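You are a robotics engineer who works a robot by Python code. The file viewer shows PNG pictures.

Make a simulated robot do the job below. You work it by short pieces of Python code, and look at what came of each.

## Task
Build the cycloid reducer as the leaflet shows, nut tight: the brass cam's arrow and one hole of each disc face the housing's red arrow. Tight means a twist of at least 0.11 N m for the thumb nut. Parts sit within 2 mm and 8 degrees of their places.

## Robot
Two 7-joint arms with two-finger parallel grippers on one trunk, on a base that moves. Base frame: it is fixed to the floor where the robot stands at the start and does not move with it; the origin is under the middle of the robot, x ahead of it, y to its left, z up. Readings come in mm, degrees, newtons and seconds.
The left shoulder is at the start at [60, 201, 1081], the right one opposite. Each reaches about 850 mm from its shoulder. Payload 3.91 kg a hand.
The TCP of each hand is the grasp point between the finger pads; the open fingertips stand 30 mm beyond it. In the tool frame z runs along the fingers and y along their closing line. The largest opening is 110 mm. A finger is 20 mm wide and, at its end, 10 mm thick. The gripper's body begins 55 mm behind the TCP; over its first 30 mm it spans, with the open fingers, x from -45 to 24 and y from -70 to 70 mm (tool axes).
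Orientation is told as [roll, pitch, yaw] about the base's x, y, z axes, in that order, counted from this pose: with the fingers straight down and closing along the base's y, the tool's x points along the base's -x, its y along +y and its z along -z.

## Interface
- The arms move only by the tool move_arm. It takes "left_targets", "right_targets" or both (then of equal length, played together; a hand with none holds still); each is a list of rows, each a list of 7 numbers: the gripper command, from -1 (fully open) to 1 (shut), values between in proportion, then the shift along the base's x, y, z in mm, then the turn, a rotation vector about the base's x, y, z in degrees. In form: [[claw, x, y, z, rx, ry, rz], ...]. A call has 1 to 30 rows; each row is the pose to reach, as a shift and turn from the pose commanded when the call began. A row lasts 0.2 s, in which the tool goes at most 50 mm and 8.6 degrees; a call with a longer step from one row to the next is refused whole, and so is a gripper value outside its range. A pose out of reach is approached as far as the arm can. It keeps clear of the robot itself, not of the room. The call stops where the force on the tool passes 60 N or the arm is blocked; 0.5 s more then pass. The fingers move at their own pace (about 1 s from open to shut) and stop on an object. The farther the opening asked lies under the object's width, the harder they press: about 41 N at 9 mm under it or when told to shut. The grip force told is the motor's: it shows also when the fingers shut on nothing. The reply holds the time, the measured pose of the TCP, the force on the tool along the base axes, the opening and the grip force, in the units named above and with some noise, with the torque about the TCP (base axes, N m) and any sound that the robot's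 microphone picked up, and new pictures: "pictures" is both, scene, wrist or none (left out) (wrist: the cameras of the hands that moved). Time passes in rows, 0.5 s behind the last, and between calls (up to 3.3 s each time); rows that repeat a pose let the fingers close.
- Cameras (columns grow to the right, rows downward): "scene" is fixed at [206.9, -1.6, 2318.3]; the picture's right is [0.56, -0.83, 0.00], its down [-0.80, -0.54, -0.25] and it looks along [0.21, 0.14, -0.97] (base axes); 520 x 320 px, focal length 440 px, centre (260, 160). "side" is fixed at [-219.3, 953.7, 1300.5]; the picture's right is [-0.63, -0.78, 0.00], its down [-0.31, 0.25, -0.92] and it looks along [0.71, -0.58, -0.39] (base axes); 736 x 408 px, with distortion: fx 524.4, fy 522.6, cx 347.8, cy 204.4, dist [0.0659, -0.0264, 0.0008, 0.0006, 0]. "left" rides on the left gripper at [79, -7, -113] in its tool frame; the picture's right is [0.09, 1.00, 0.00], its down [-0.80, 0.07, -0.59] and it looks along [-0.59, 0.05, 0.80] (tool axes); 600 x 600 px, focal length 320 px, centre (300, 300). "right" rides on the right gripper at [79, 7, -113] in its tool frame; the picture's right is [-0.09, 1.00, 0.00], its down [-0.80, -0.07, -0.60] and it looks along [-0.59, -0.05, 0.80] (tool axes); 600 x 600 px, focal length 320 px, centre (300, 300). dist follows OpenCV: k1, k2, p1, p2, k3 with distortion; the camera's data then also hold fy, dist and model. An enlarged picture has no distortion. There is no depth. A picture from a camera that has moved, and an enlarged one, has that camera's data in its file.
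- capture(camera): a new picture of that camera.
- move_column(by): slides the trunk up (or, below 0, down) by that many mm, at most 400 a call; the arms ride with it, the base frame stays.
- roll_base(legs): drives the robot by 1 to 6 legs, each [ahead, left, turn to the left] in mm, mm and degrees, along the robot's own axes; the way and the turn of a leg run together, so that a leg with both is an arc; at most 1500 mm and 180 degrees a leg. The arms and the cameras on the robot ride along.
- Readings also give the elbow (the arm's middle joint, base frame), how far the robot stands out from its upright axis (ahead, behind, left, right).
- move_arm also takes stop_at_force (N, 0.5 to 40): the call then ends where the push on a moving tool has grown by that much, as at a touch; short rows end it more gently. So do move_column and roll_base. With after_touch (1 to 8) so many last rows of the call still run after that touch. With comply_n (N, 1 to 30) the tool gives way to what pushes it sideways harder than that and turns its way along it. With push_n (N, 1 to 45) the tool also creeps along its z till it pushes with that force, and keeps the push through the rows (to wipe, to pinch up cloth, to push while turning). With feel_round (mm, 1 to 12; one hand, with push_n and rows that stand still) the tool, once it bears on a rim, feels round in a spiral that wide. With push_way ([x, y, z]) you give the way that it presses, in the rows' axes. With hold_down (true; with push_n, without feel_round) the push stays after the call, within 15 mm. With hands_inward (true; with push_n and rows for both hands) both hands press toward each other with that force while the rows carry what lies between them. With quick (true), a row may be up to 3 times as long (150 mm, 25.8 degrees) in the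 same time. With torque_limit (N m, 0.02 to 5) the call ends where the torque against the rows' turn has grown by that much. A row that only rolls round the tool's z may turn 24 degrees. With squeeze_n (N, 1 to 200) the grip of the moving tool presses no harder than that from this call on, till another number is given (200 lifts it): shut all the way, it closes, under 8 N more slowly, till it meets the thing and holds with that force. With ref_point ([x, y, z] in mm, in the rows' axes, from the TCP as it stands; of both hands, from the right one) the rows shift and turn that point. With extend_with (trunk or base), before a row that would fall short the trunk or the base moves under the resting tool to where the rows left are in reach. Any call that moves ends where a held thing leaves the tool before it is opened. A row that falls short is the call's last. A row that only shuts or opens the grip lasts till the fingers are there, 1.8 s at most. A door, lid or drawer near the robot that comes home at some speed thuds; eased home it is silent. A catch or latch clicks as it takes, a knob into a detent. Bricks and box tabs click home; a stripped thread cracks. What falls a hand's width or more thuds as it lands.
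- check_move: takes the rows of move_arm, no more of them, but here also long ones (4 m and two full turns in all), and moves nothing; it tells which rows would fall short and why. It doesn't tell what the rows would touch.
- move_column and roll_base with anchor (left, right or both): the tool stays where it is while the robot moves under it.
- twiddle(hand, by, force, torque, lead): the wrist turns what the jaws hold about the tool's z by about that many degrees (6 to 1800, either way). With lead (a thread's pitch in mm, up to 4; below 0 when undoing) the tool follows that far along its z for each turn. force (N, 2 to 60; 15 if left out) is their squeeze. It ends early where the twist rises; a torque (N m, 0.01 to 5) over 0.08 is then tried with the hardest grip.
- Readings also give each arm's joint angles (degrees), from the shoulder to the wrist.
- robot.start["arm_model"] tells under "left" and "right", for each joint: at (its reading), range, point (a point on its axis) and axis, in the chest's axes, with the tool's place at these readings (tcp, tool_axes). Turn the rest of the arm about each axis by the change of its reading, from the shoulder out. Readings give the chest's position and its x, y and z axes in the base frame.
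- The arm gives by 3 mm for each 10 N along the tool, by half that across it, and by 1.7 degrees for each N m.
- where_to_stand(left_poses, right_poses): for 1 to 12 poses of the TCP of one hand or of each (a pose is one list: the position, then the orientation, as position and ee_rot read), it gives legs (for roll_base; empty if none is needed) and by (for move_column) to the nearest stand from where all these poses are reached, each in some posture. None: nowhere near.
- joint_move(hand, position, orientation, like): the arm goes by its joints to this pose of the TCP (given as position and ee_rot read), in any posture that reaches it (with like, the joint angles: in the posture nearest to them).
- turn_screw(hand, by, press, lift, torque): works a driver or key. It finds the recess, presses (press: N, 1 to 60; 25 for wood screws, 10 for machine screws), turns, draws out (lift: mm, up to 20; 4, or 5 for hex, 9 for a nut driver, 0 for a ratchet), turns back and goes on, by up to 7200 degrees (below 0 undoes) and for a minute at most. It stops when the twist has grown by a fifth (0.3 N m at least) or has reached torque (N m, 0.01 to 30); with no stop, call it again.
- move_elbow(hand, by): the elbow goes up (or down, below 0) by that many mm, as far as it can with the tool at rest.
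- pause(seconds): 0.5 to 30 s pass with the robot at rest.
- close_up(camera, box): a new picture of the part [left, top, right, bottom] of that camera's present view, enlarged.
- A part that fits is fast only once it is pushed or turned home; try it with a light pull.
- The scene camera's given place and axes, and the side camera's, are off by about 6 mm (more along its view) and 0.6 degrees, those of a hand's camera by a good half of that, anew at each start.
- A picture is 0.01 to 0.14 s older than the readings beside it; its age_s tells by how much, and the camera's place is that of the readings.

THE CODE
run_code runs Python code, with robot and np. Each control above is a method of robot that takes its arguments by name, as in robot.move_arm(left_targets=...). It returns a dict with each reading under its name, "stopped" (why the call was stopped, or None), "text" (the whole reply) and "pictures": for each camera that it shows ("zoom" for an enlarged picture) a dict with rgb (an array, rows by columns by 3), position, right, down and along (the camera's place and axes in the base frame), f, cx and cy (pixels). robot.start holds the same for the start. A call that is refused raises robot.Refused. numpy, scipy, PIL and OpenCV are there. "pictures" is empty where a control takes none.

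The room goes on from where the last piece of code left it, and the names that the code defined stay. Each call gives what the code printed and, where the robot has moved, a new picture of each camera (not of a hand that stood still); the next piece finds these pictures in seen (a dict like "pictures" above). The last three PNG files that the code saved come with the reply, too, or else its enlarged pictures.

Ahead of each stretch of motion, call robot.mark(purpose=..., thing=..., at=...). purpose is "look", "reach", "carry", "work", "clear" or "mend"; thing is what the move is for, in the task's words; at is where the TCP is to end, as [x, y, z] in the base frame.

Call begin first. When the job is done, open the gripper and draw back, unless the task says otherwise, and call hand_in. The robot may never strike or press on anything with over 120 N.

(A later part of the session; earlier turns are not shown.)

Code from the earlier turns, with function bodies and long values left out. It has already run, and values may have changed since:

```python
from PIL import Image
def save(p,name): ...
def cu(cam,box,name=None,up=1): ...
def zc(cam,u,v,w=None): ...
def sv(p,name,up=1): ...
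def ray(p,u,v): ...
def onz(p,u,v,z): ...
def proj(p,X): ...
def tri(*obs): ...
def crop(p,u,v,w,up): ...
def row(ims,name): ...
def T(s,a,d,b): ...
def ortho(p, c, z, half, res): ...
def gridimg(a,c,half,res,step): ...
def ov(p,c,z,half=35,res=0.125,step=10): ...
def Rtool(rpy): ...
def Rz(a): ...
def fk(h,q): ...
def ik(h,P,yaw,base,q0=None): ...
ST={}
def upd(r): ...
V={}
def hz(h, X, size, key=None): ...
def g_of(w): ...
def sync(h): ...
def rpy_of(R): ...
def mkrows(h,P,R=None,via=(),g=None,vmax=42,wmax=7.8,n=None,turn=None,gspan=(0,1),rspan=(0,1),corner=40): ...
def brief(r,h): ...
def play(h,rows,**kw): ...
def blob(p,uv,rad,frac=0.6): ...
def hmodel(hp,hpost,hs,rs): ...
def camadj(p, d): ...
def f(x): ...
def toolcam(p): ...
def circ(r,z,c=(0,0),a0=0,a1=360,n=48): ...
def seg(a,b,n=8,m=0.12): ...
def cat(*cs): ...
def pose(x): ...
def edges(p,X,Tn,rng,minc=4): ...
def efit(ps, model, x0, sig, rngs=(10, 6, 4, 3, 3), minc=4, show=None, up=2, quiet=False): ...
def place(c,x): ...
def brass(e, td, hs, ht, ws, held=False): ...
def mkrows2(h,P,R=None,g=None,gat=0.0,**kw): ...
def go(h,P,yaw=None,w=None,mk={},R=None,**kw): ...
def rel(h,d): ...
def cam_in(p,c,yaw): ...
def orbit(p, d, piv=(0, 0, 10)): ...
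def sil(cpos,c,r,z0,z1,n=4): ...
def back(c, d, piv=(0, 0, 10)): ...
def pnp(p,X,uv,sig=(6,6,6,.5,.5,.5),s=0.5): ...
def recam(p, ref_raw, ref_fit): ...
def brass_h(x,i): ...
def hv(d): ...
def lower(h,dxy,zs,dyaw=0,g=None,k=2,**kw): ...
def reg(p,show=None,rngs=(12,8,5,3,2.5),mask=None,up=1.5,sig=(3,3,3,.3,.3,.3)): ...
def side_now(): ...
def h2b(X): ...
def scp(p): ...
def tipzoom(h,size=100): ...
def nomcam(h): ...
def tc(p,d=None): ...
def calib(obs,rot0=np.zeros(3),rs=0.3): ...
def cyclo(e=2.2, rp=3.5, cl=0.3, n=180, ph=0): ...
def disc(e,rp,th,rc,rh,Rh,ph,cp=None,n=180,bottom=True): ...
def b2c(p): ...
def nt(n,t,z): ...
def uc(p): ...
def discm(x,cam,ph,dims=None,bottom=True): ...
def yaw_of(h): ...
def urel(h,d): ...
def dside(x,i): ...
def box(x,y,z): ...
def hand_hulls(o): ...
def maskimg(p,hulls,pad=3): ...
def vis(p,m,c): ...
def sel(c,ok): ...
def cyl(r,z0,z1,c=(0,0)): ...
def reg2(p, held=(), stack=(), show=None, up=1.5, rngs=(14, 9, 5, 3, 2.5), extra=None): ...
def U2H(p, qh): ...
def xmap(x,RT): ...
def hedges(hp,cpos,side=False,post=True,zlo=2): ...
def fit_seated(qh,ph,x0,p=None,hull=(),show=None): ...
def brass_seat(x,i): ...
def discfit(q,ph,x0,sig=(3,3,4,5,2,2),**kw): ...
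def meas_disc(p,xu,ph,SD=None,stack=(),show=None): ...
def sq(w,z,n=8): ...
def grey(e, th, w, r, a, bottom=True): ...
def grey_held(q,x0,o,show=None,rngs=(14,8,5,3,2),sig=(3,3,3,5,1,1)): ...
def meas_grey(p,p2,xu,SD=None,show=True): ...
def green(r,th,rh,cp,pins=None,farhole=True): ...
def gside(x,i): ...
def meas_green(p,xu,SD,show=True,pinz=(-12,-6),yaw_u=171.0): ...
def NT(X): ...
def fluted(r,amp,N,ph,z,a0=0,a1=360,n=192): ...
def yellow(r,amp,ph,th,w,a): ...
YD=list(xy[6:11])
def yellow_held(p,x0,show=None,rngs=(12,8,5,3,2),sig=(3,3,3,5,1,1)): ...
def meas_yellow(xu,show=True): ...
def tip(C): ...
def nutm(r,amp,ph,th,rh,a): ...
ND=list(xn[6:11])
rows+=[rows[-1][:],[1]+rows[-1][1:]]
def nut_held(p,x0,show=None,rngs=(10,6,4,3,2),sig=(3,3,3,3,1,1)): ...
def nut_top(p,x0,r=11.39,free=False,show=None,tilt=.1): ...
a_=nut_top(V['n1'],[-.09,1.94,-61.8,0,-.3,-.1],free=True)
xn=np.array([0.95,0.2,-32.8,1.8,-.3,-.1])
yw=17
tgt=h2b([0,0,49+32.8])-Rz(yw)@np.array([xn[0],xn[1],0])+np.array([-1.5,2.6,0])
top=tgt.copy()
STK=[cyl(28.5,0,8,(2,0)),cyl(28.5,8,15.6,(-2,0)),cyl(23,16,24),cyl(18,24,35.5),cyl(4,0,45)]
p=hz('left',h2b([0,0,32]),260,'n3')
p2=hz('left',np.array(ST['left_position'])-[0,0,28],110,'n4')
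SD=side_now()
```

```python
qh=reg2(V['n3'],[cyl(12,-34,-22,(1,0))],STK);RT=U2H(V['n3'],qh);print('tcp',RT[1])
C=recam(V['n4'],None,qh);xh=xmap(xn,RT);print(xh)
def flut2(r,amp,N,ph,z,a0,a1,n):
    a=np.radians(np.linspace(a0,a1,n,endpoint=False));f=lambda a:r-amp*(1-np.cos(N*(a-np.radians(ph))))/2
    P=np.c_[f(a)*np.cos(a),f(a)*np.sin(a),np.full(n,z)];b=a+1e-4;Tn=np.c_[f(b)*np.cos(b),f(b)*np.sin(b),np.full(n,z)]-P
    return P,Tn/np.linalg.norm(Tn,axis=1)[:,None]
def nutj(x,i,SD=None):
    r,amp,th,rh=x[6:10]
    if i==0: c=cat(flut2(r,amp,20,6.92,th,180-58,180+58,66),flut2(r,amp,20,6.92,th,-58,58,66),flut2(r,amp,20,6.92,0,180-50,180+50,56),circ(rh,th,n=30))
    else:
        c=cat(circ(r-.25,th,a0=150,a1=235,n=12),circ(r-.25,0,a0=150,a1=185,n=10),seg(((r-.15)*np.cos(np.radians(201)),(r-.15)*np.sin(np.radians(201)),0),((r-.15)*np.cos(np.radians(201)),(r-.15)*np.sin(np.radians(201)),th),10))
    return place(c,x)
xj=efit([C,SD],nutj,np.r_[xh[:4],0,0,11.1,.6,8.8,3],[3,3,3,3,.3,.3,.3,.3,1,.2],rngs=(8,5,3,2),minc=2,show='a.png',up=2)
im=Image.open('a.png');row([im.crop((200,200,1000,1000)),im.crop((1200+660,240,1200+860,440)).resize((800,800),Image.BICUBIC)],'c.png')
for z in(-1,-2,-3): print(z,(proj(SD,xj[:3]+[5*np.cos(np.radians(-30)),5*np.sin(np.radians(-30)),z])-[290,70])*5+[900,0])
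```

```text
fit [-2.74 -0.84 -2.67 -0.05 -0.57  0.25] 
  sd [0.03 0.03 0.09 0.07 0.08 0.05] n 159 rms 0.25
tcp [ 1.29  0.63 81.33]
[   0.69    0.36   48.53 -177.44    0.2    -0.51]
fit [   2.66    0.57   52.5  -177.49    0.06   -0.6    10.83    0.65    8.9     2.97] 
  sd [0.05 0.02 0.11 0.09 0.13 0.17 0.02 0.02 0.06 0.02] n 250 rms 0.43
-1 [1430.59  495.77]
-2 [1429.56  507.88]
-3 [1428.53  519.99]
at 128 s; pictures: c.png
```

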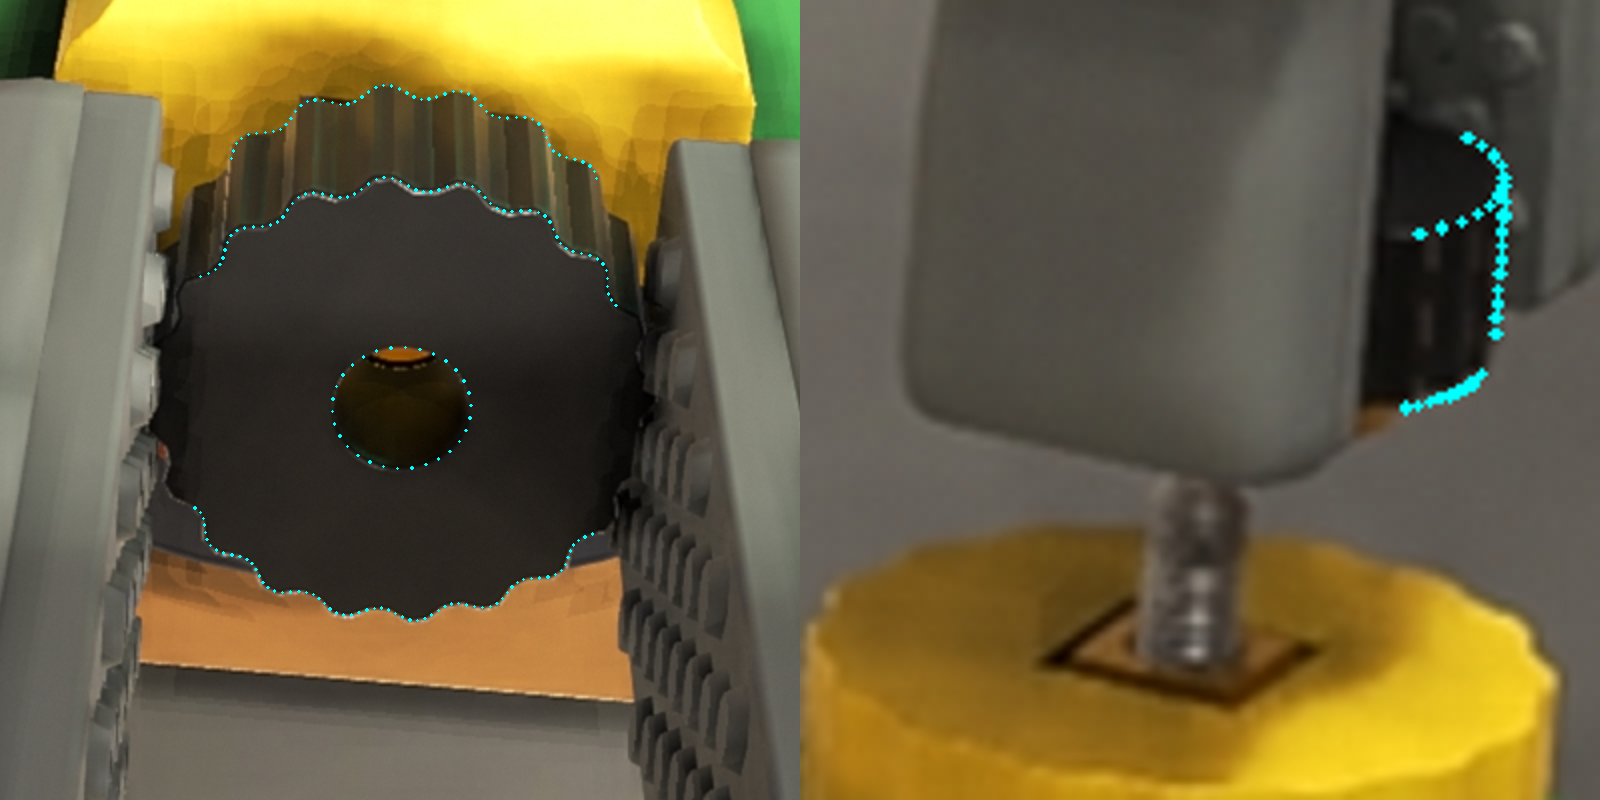

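```python
NJ=xj[6:10].copy();Ri=RT[0].T;xn=xmap(xj[:6],(Ri,-Ri@RT[1]));print('nut in hand',xn)
def meas_nut(show=False):
    p=hz('left',h2b([0,0,32]),260);p2=hz('left',np.array(ST['left_position'])-[0,0,28],110);SD=side_now()
    qh=reg2(p,[cyl(12,-34,-19,(-1,0))],STK);RT=U2H(p,qh);C=recam(p2,None,qh);x0=xmap(xn,RT)
    print('tcp',RT[1],'nut if unmoved in hand',x0)
    x=efit([C,SD],nutj,np.r_[x0,NJ],[1,1,1,2,.5,.5,.01,.01,.01,.01],rngs=(5,3,2),minc=2)
    row([Image.fromarray(p2['rgb']).resize((900,900),Image.BICUBIC),crop(SD,380,170,180,5)],'a.png')
    return x,qh,RT
r=lower('left',hv([-2.3,-0.45,0]),[1.3,2.8,2.8],k=2,stop_at_force=4)
xj,qh,RT=meas_nut()
```

```text
nut in hand [ -1.06   0.02 -28.84   1.75  -0.15  -0.  ]
t 128.7 stopped: None | left [532.3, 57.6, 896.1] [0.2, 0.0, 17.5] F [-0.2, 0.7, -0.5] T [0.01, -0.03, -0.02] open 20.4 gf 18.4
   cmd [531.32  61.23 894.4 ] [ 0.  0. 17.] q [-49.9, 70.2, 7.6, 72.0, -22.8, 56.7, 69.5] elbow [368.2, 264.5, 1272.4]
   > left joints allow a turn about the tool's z of: [260.0, -140.0]
fit [-1.8  -0.52 -2.8  -0.02 -0.65  0.38] 
  sd [0.03 0.03 0.08 0.07 0.08 0.04] n 161 rms 0.28
tcp [-1.51  0.06 78.76] nut if unmoved in hand [  -0.13   -0.     49.93 -177.47    0.04   -0.61]
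fit [  -0.09    0.01   50.   -177.53    0.12   -0.65   10.84    0.65    8.9     2.97] 
  sd [0.04 0.02 0.08 0.09 0.14 0.09 0.01 0.01 0.01 0.01] n 250 rms 0.43
at 129 s; pictures: scene, side, a.png
```

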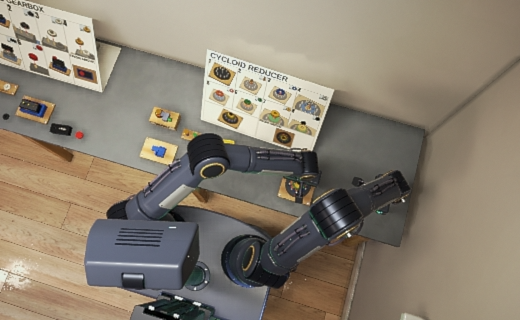

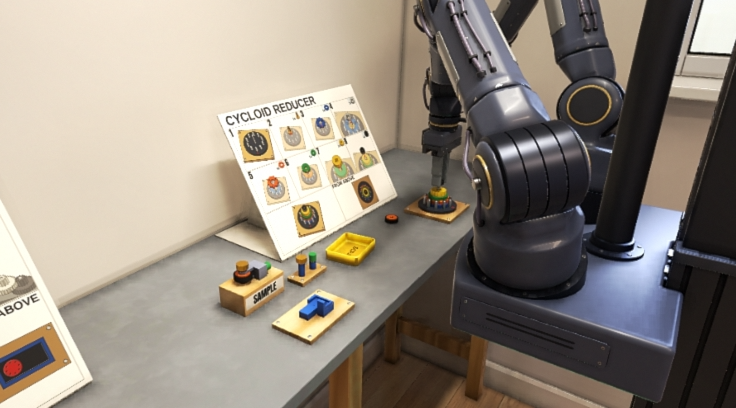

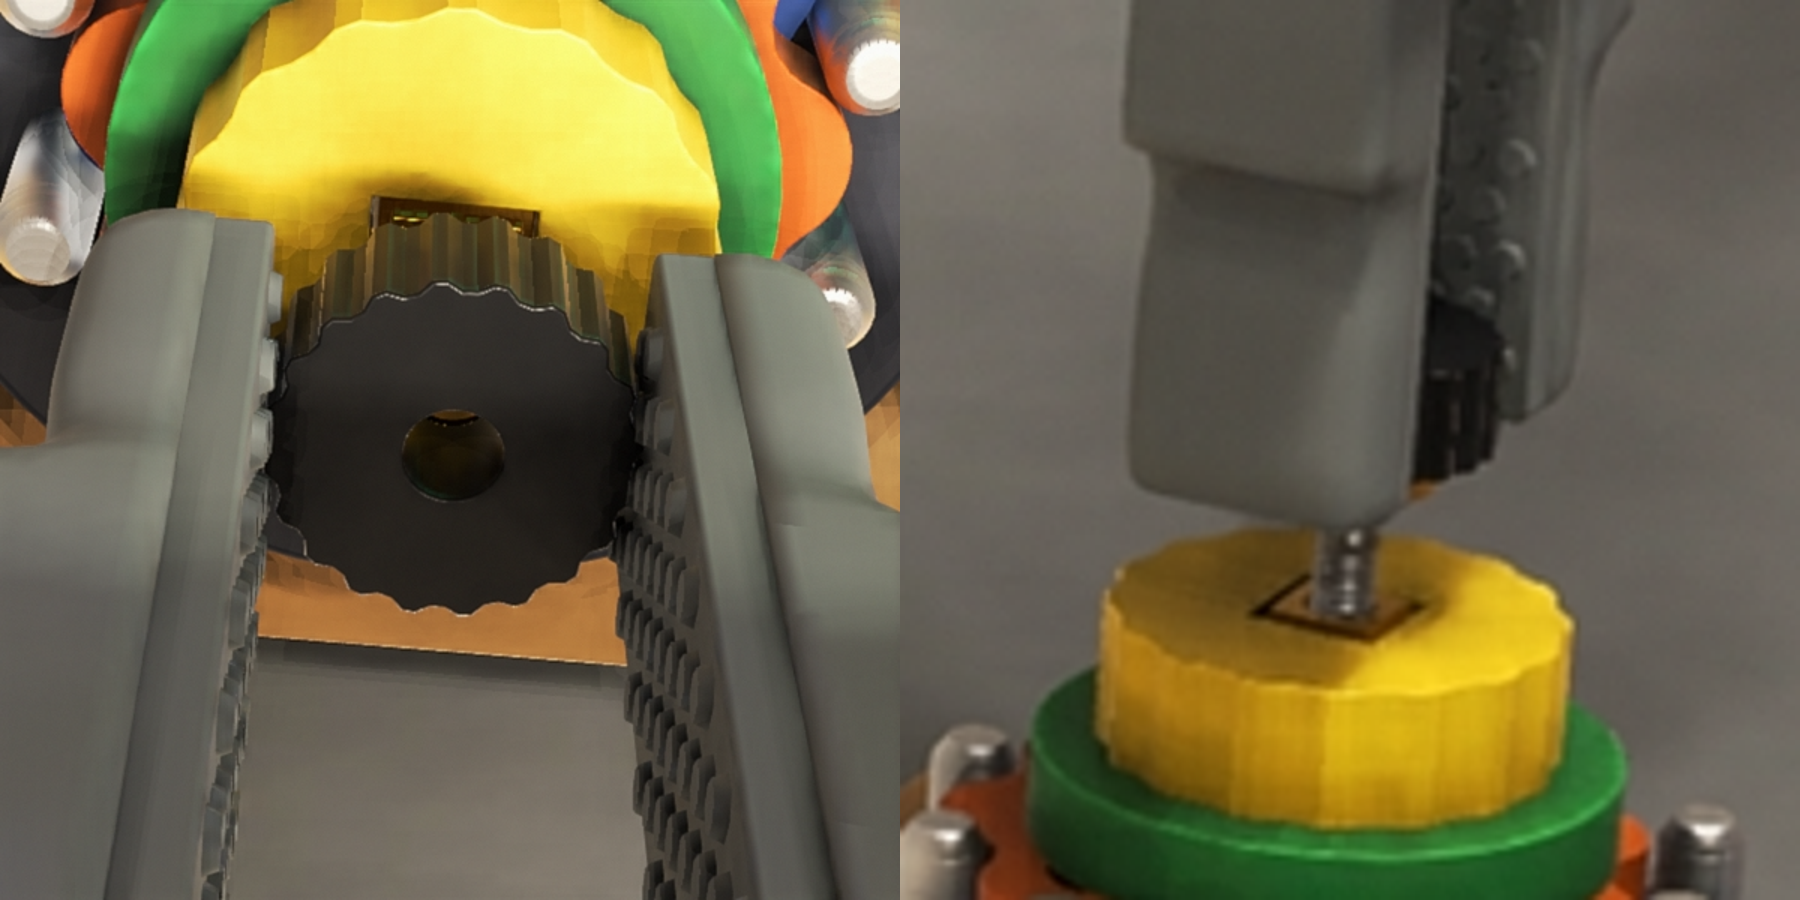

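```python
r=lower('left',hv([0.2,0,0]),[1,2,3,4,5,6,7,8,9,10],k=2,stop_at_force=3)
xj,qh,RT=meas_nut()
```

```text
t 130.9 stopped: stopped in row 8 (left hand): the force on the tool changed by as much as was asked; the commanded pose now lies on the row's line, as far along as the tool got | left [529.8, 57.3, 889.4] [0.1, -0.1, 17.4] F [0.5, 1.7, -0.8] T [0.0, -0.04, -0.04] open 20.4 gf 18.4
   cmd [529.8  57.3 889.4] [ 0.1 -0.1 17.4] q [-49.9, 70.8, 7.3, 72.3, -23.0, 55.8, 69.7] elbow [369.6, 261.2, 1269.8]
   > left joints allow a turn about the tool's z of: [260.0, -140.0]
   > stopped in row 8 (left hand): the force on the tool changed by as much as was asked; the commanded pose now lies on the row's line, as far along as the tool got
fit [-1.91 -0.72 -2.65  0.08 -0.67  0.28] 
  sd [0.03 0.03 0.08 0.07 0.08 0.05] n 156 rms 0.27
tcp [-1.19  0.06 71.89] nut if unmoved in hand [   0.14    0.02   43.06 -177.48    0.09   -0.52]
fit [   0.07    0.03   42.8  -177.16   -0.25   -0.73   10.84    0.65    8.9     2.97] 
  sd [0.04 0.02 0.08 0.1  0.15 0.1  0.01 0.01 0.01 0.01] n 248 rms 0.48
at 131 s; pictures: scene, left, side, a.png
```

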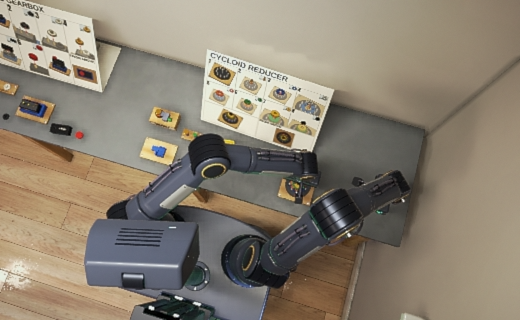

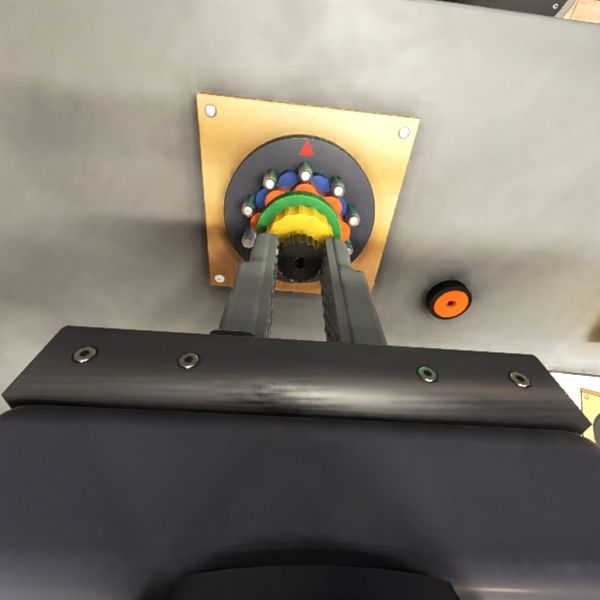

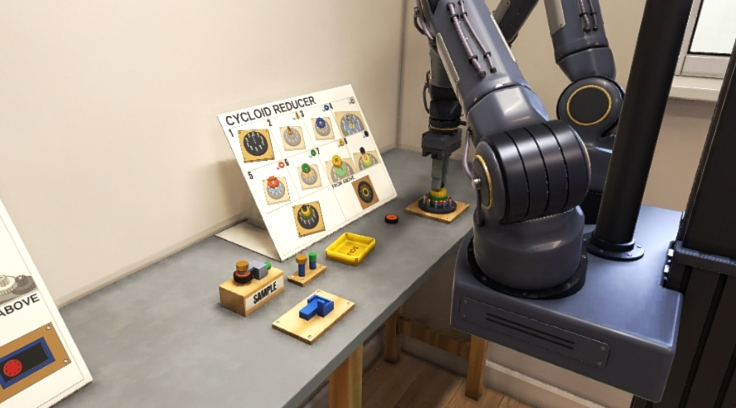

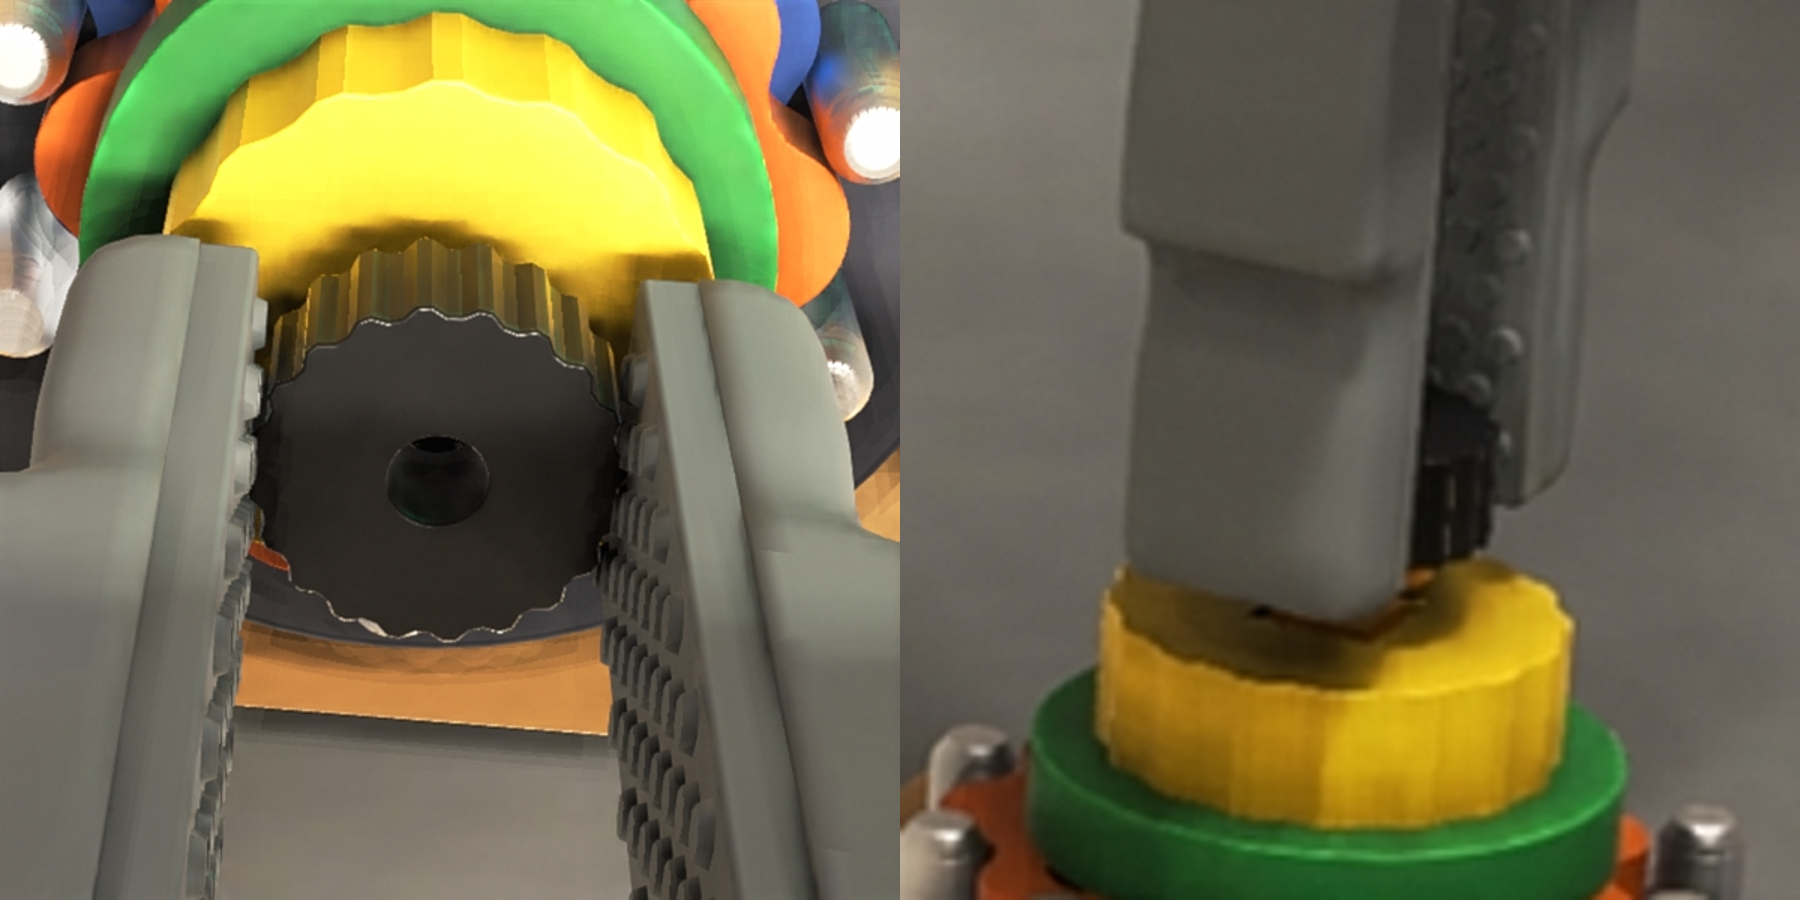

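```python
robot.mark(purpose='work',thing='thumb nut',at=[530,57,885])
ref=Rz(17.4)@np.array([-1.15,0,-30])
angs=[5,13,21.4,29.8,38.2,46.6,55,63.4,71.8,80.2,88.6,97,105.4,113.8,120]
rows=[[1,0,0,-(0.6*min(1,(i+1)/2)+1.5*a/360),0,0,-a] for i,a in enumerate(angs)]
r=play('left',rows,ref_point=[float(v) for v in ref],torque_limit=0.1)
p=hz('left',h2b([0,0,32]),260);SD=side_now()
qh=reg2(p,[cyl(12,-34,-19,(-1,0))],STK);RT=U2H(p,qh);print('tcp',RT[1],xmap(xn,RT))
p2=hz('left',np.array(ST['left_position'])-[0,0,28],110)
row([Image.fromarray(p2['rgb']).resize((900,900),Image.BICUBIC),crop(SD,380,170,180,5)],'a.png')
```

```text
t 134.2 stopped: None | left [529.4, 57.2, 889.1] [0.1, -0.2, -102.9] F [3.2, 2.8, -1.4] T [0.09, -0.07, 0.06] open 20.4 gf 17.6
   cmd [529.8  57.3 888.3] [   0.1   -0.1 -102.6] q [-37.1, 74.8, 30.0, 72.5, -47.7, 63.6, -37.4] elbow [412.7, 312.8, 1233.7]
   > left joints allow a turn about the tool's z of: [140.0, -260.0]
fit [-1.88  0.17 -1.12 -0.29 -0.15  0.26] 
  sd [0.03 0.03 0.09 0.07 0.07 0.05] n 155 rms 0.40
tcp [-0.01  0.7  71.47] [-0.46 -0.26 42.63 62.25 -0.15 -0.31]
at 134 s; pictures: scene, left, side, a.png
```

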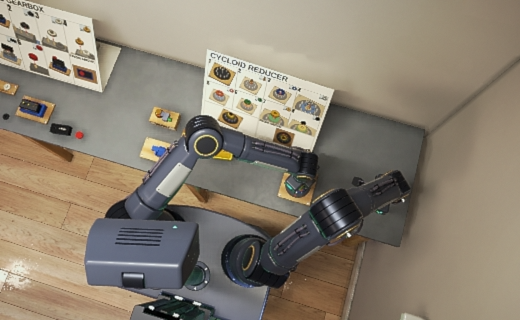

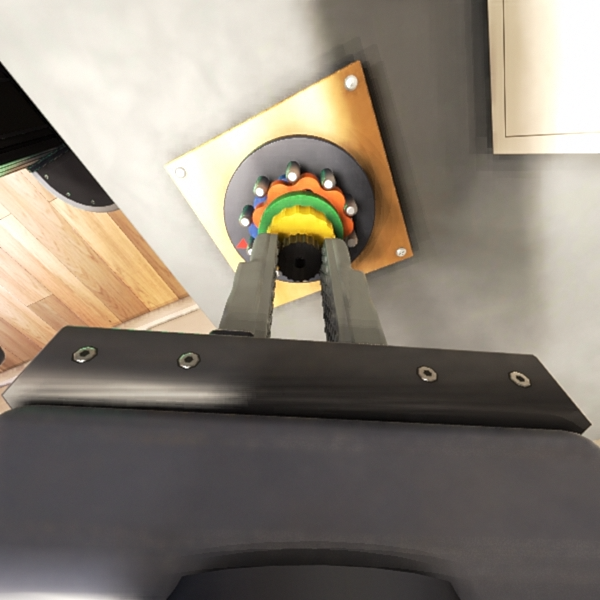

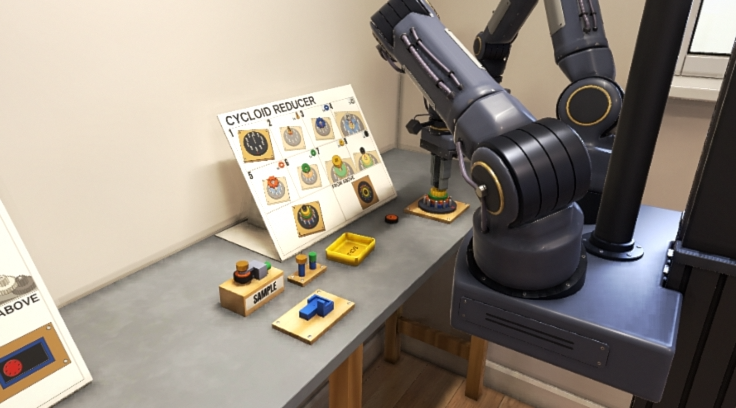

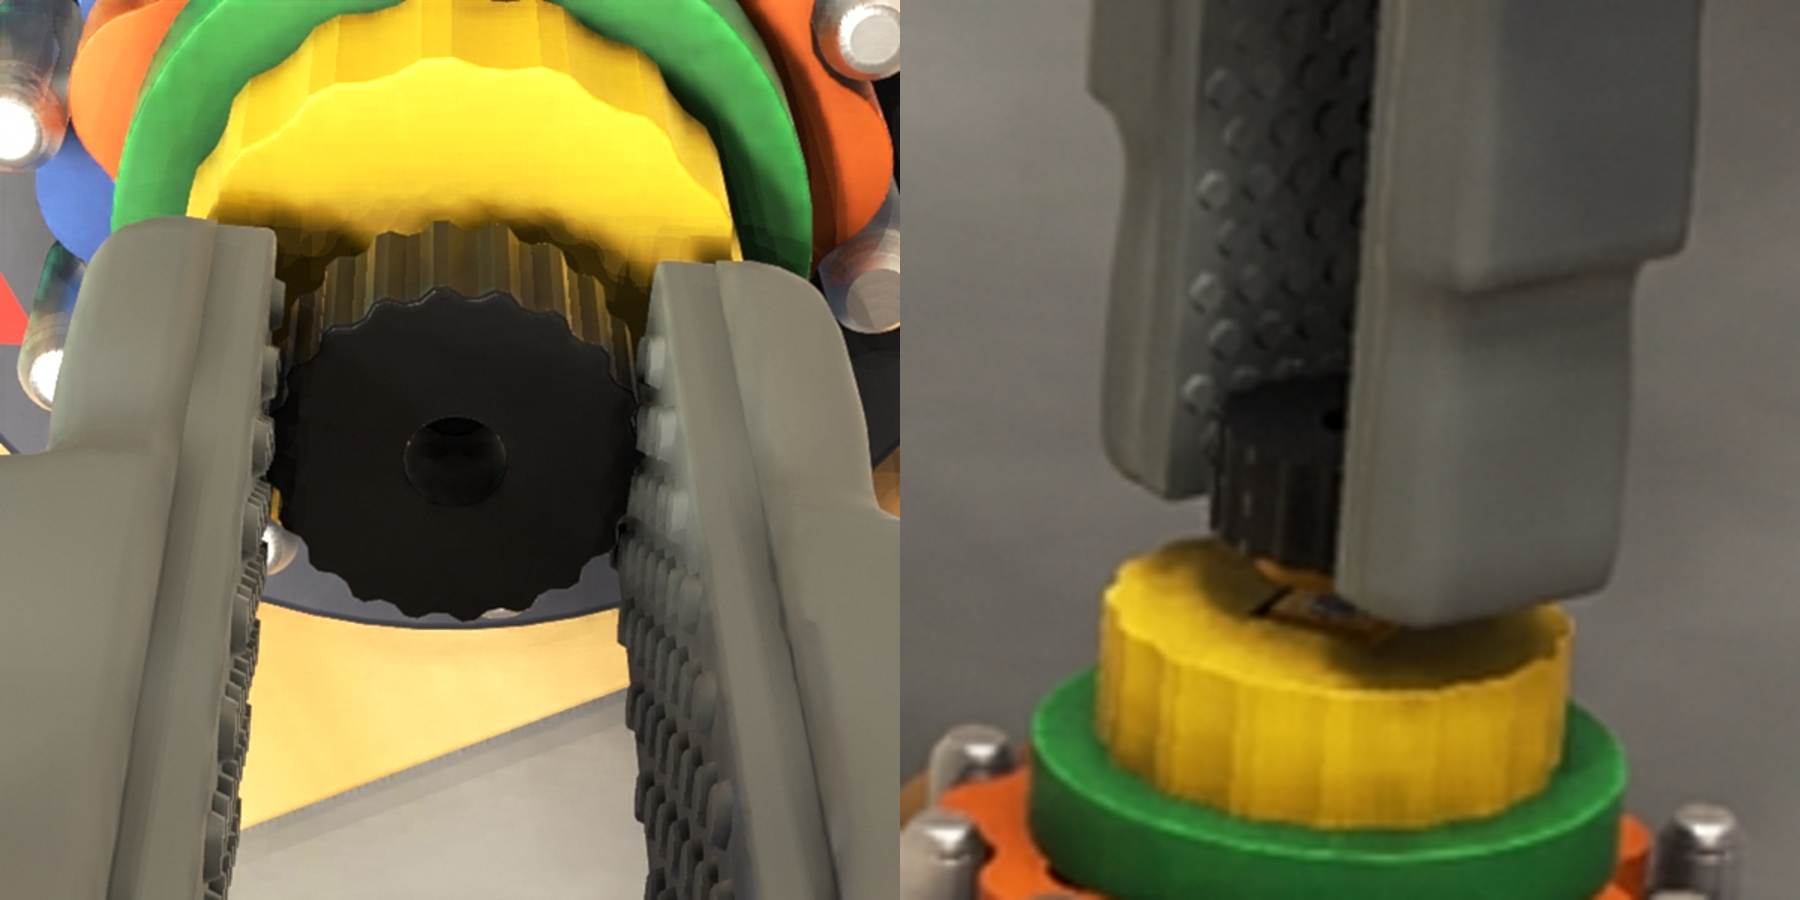

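```python
d=hv([-0.55,-0.97,1.3]);g=g_of(29)
rows=[[g,0,0,0,0,0,0],[g,*d,0,0,0]]+[[g,*d,0,0,a] for a in(15,38,61,84,107,120)]
r=play('left',rows)
def nut_now(z0,show=True):
    p=hz('left',h2b([0,0,32]),260);p2=hz('left',h2b([0,0,44]),120);SD=side_now()
    qh=reg2(p,[],STK+[cyl(11.5,36,52)]);RT=U2H(p,qh);C=recam(p2,None,qh);print('tcp',RT[1])
    a=np.degrees(np.arctan2(*C['position'][1::-1]))
    def m(x,i): return place(cat(circ(10.52,8.9,n=90),circ(2.97,8.9,n=40),circ(2.97,8.9,n=41)),x)
    x=efit([C],m,[0,0,z0,0,0,0],[.15,.15,3,.01,.1,.1],rngs=(14,8,5,4),minc=2)
    c=fluted(*YD[:2],16,YD[2],11.07,a-180-60,a-180+60,64)
    xk=efit([C],lambda x,i:place(c,x),[0,0,24.3,180,0,0],[.5,.5,.5,6,.2,.2],rngs=(8,5,3,2))
    if show: row([Image.fromarray(p2['rgb']).resize((900,900),Image.BICUBIC),crop(SD,380,180,180,5)],'a.png')
    return qh,C,SD
qh,C,SD=nut_now(42.4)
```

```text
t 136.9 stopped: None | left [530.2, 55.4, 890.7] [0.0, -0.2, 17.2] F [0.0, 1.0, 0.3] T [0.01, -0.01, -0.02] open 28.5 gf 0.0
   cmd [530.05  58.39 889.6 ] [ 0.1 -0.1 17.4] q [-50.2, 70.7, 7.0, 72.4, -22.7, 55.6, 69.4] elbow [370.4, 261.8, 1270.9]
   > left joints allow a turn about the tool's z of: [260.0, -140.0]
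fit [-2.65 -0.14 -3.09 -0.06 -0.65  0.23] 
  sd [0.03 0.03 0.09 0.07 0.07 0.05] n 150 rms 0.28
tcp [ 0.04  0.51 72.66]
fit [-0.33 -0.09 42.1  -0.   -0.01 -0.12] 
  sd [0.09 0.02 0.15 0.01 0.1  0.09] n 165 rms 0.93
fit [ -0.63   0.14  24.17 180.01  -0.03   0.  ] 
  sd [0.12 0.06 0.31 0.19 0.19 0.19] n 63 rms 0.45
at 137 s; pictures: scene, left, side, a.png
```

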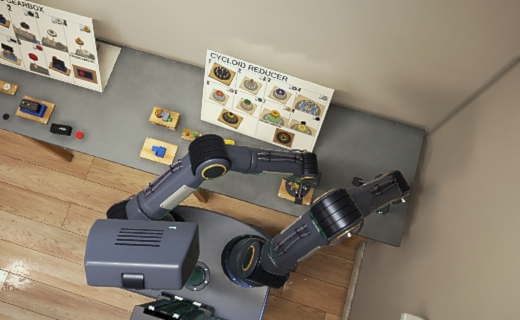

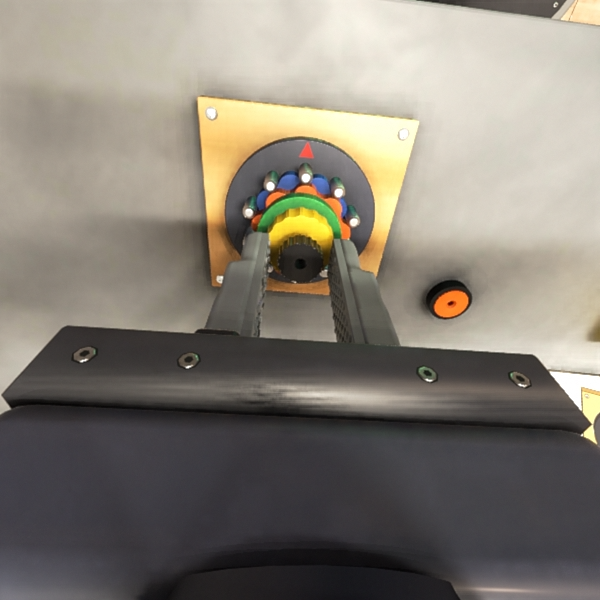

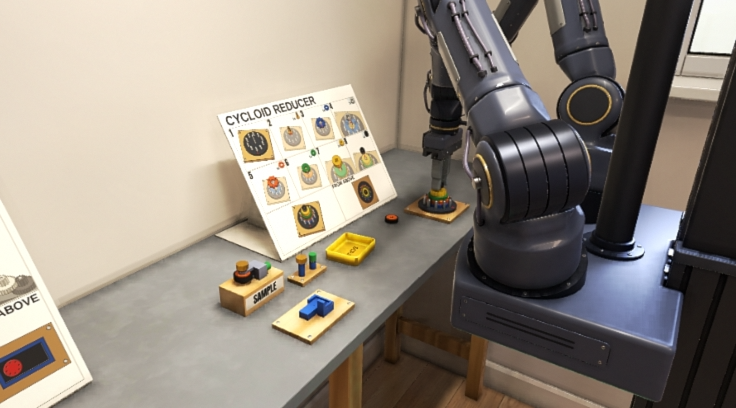

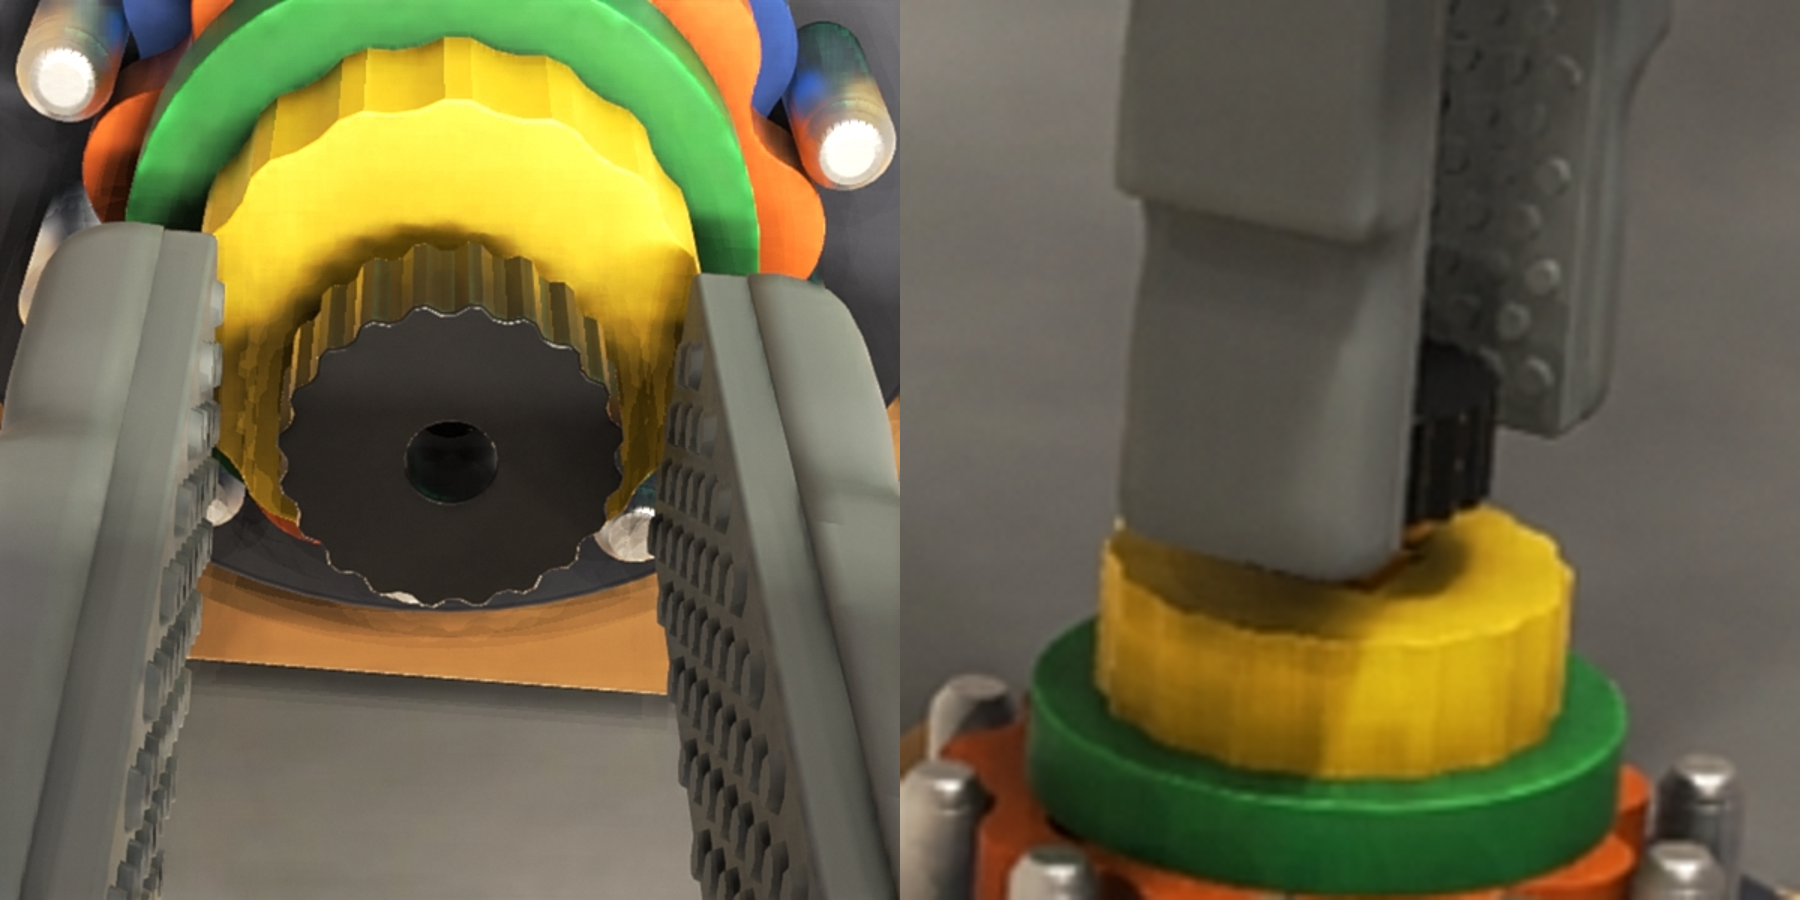

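```python
robot.mark(purpose='work',thing='thumb nut',at=[530,56,886])
r=upd(robot.twiddle(hand='left',by=1080,force=15,torque=0.16,lead=1.5));sync('left');print(r['text'])
qh,C,SD=nut_now(39)
```

```text
t: 195.5
left_position: [530.7, 57.4, 887.5]
left_ee_rot: [0.2, 0.8, -164.1]
left_wrist_force: [-0.3, -0.3, 0.6]
left_mean force: [0.24, 0.32, -0.02]
left_wrist_torque: [0.0, 0.0, 0.01]
left_opening: 32.9
left_gripper_force: 0.1
left_joint angles: [-39.9, 73.5, 25.0, 72.9, -43.6, 60.9, -100.3]
left_elbow: [401.6, 303.3, 1243.3]
right_position: [596.5, -174.9, 948.5]
right_ee_rot: [-0.4, 0.4, -70.3]
right_wrist_force: [-0.9, -0.6, -0.1]
right_mean force: [0.16, -0.11, 0.22]
right_wrist_torque: [0.02, 0.01, -0.04]
right_opening: 25.5
right_gripper_force: 0.0
right_joint angles: [1.9, 24.0, -46.5, 102.7, 3.8, 46.4, 41.4]
right_elbow: [397.8, -63.0, 1373.3]
trunk travel left (down, up): [-527.0, 63.0]
robot x, y, heading: [119.0, 173.7, 17.0]
stands out: [460.0, 287.0, 297.0, 532.0]
chest position: [121.5, 173.8, 1083.1]
chest axes: [[0.9556, 0.2946, -0.0018], [-0.2946, 0.9556, 0.0016], [0.0022, -0.001, 1.0]]
fingers rolled: 1080.0
strokes: 7
fit [-2.19 -0.48 -2.54 -0.04  0.04  0.24] 
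  sd [0.04 0.03 0.08 0.08 0.07 0.06] n 146 rms 0.43
tcp [ 0.13  0.32 70.86]
fit [-0.23  0.12 39.73 -0.   -0.02 -0.03] 
  sd [0.09 0.02 0.15 0.01 0.1  0.09] n 161 rms 0.96
fit [ -0.43   0.34  23.97 179.89  -0.02  -0.05] 
  sd [0.11 0.06 0.3  0.19 0.19 0.2 ] n 64 rms 0.48
at 196 s; pictures: scene, left, side, a.png
```

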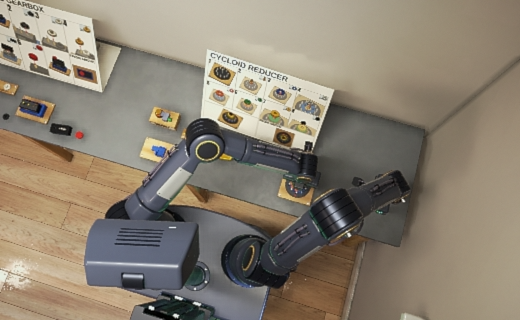

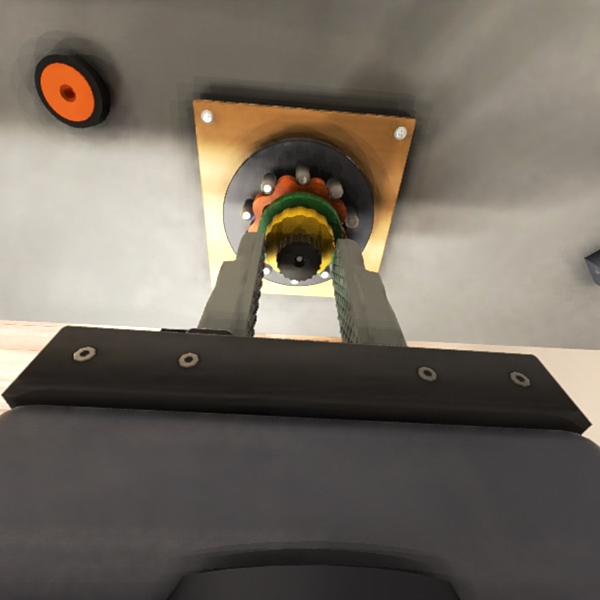

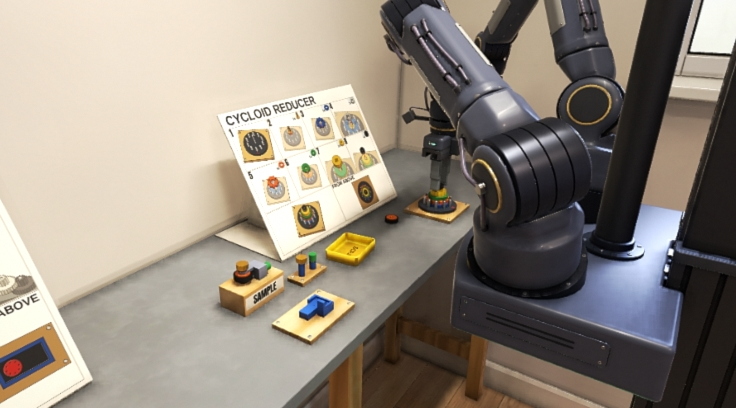

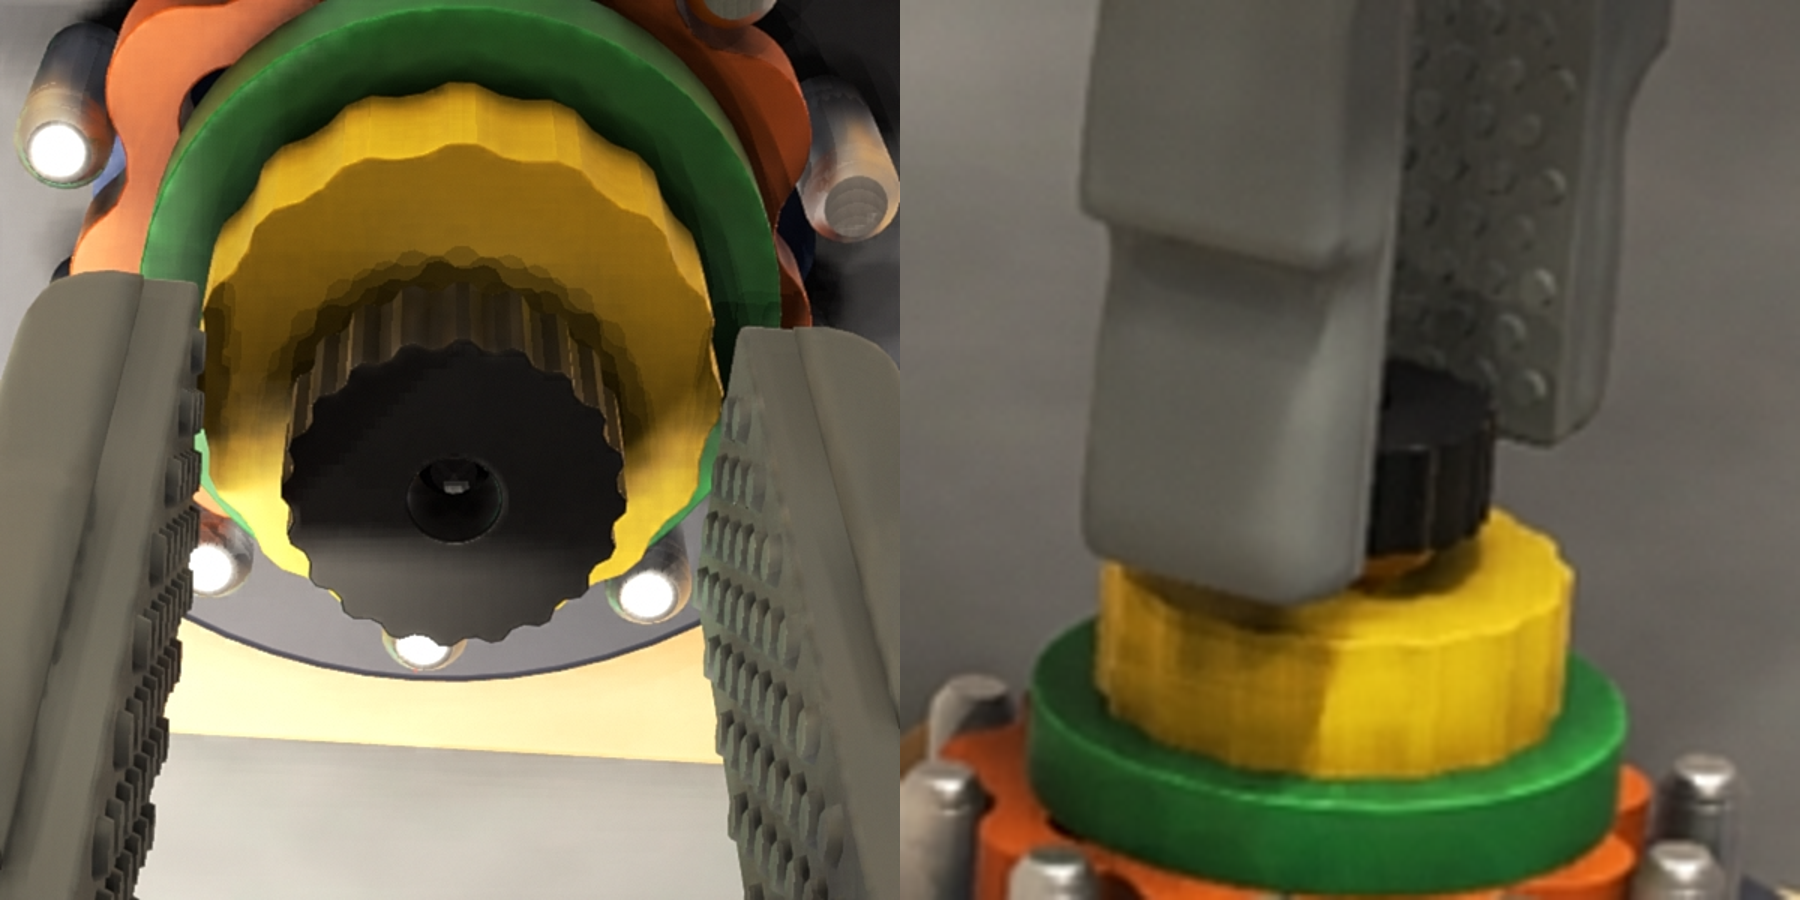

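```python
SD_a=SD
r=upd(robot.twiddle(hand='left',by=900,force=15,torque=0.16,lead=0.8));sync('left');print(r['text'])
qh,C,SD=nut_now(39)
```

```text
t: 229.8
left_position: [532.8, 57.7, 888.3]
left_ee_rot: [0.4, 0.9, -154.2]
left_wrist_force: [0.0, 0.0, 0.7]
left_mean force: [0.33, 0.14, -0.03]
left_wrist_torque: [0.01, -0.02, 0.0]
left_opening: 33.4
left_gripper_force: 0.0
left_joint angles: [-41.5, 72.7, 22.0, 72.9, -40.3, 59.6, -92.1]
left_elbow: [395.8, 297.3, 1253.1]
right_position: [596.5, -174.9, 948.5]
right_ee_rot: [-0.4, 0.4, -70.3]
right_wrist_force: [-0.4, 0.0, -0.5]
right_mean force: [-0.06, 0.14, -0.03]
right_wrist_torque: [0.01, -0.01, -0.03]
right_opening: 25.5
right_gripper_force: 0.1
right_joint angles: [1.9, 24.0, -46.5, 102.7, 3.8, 46.4, 41.4]
right_elbow: [397.8, -63.0, 1373.3]
trunk travel left (down, up): [-527.0, 63.0]
robot x, y, heading: [119.0, 173.6, 17.0]
stands out: [460.0, 287.0, 297.0, 532.0]
chest position: [121.4, 173.8, 1083.1]
chest axes: [[0.9556, 0.2946, -0.0018], [-0.2946, 0.9556, 0.0016], [0.0022, -0.001, 1.0]]
fingers rolled: 347.0
strokes: 4
stopped: the twist at the wrist rose to the torque asked for
fit [-2.27  0.47 -2.55  0.04  0.09  0.2 ] 
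  sd [0.03 0.03 0.09 0.08 0.08 0.06] n 144 rms 0.47
tcp [-0.22  0.18 71.66]
fit [-0.13 -0.04 39.15 -0.   -0.   -0.06] 
  sd [0.09 0.03 0.16 0.01 0.1  0.09] n 161 rms 0.99
fit [ -0.4    0.26  24.   180.03  -0.02  -0.03] 
  sd [0.12 0.06 0.33 0.2  0.2  0.19] n 64 rms 0.54
at 230 s; pictures: scene, left, side, a.png
```

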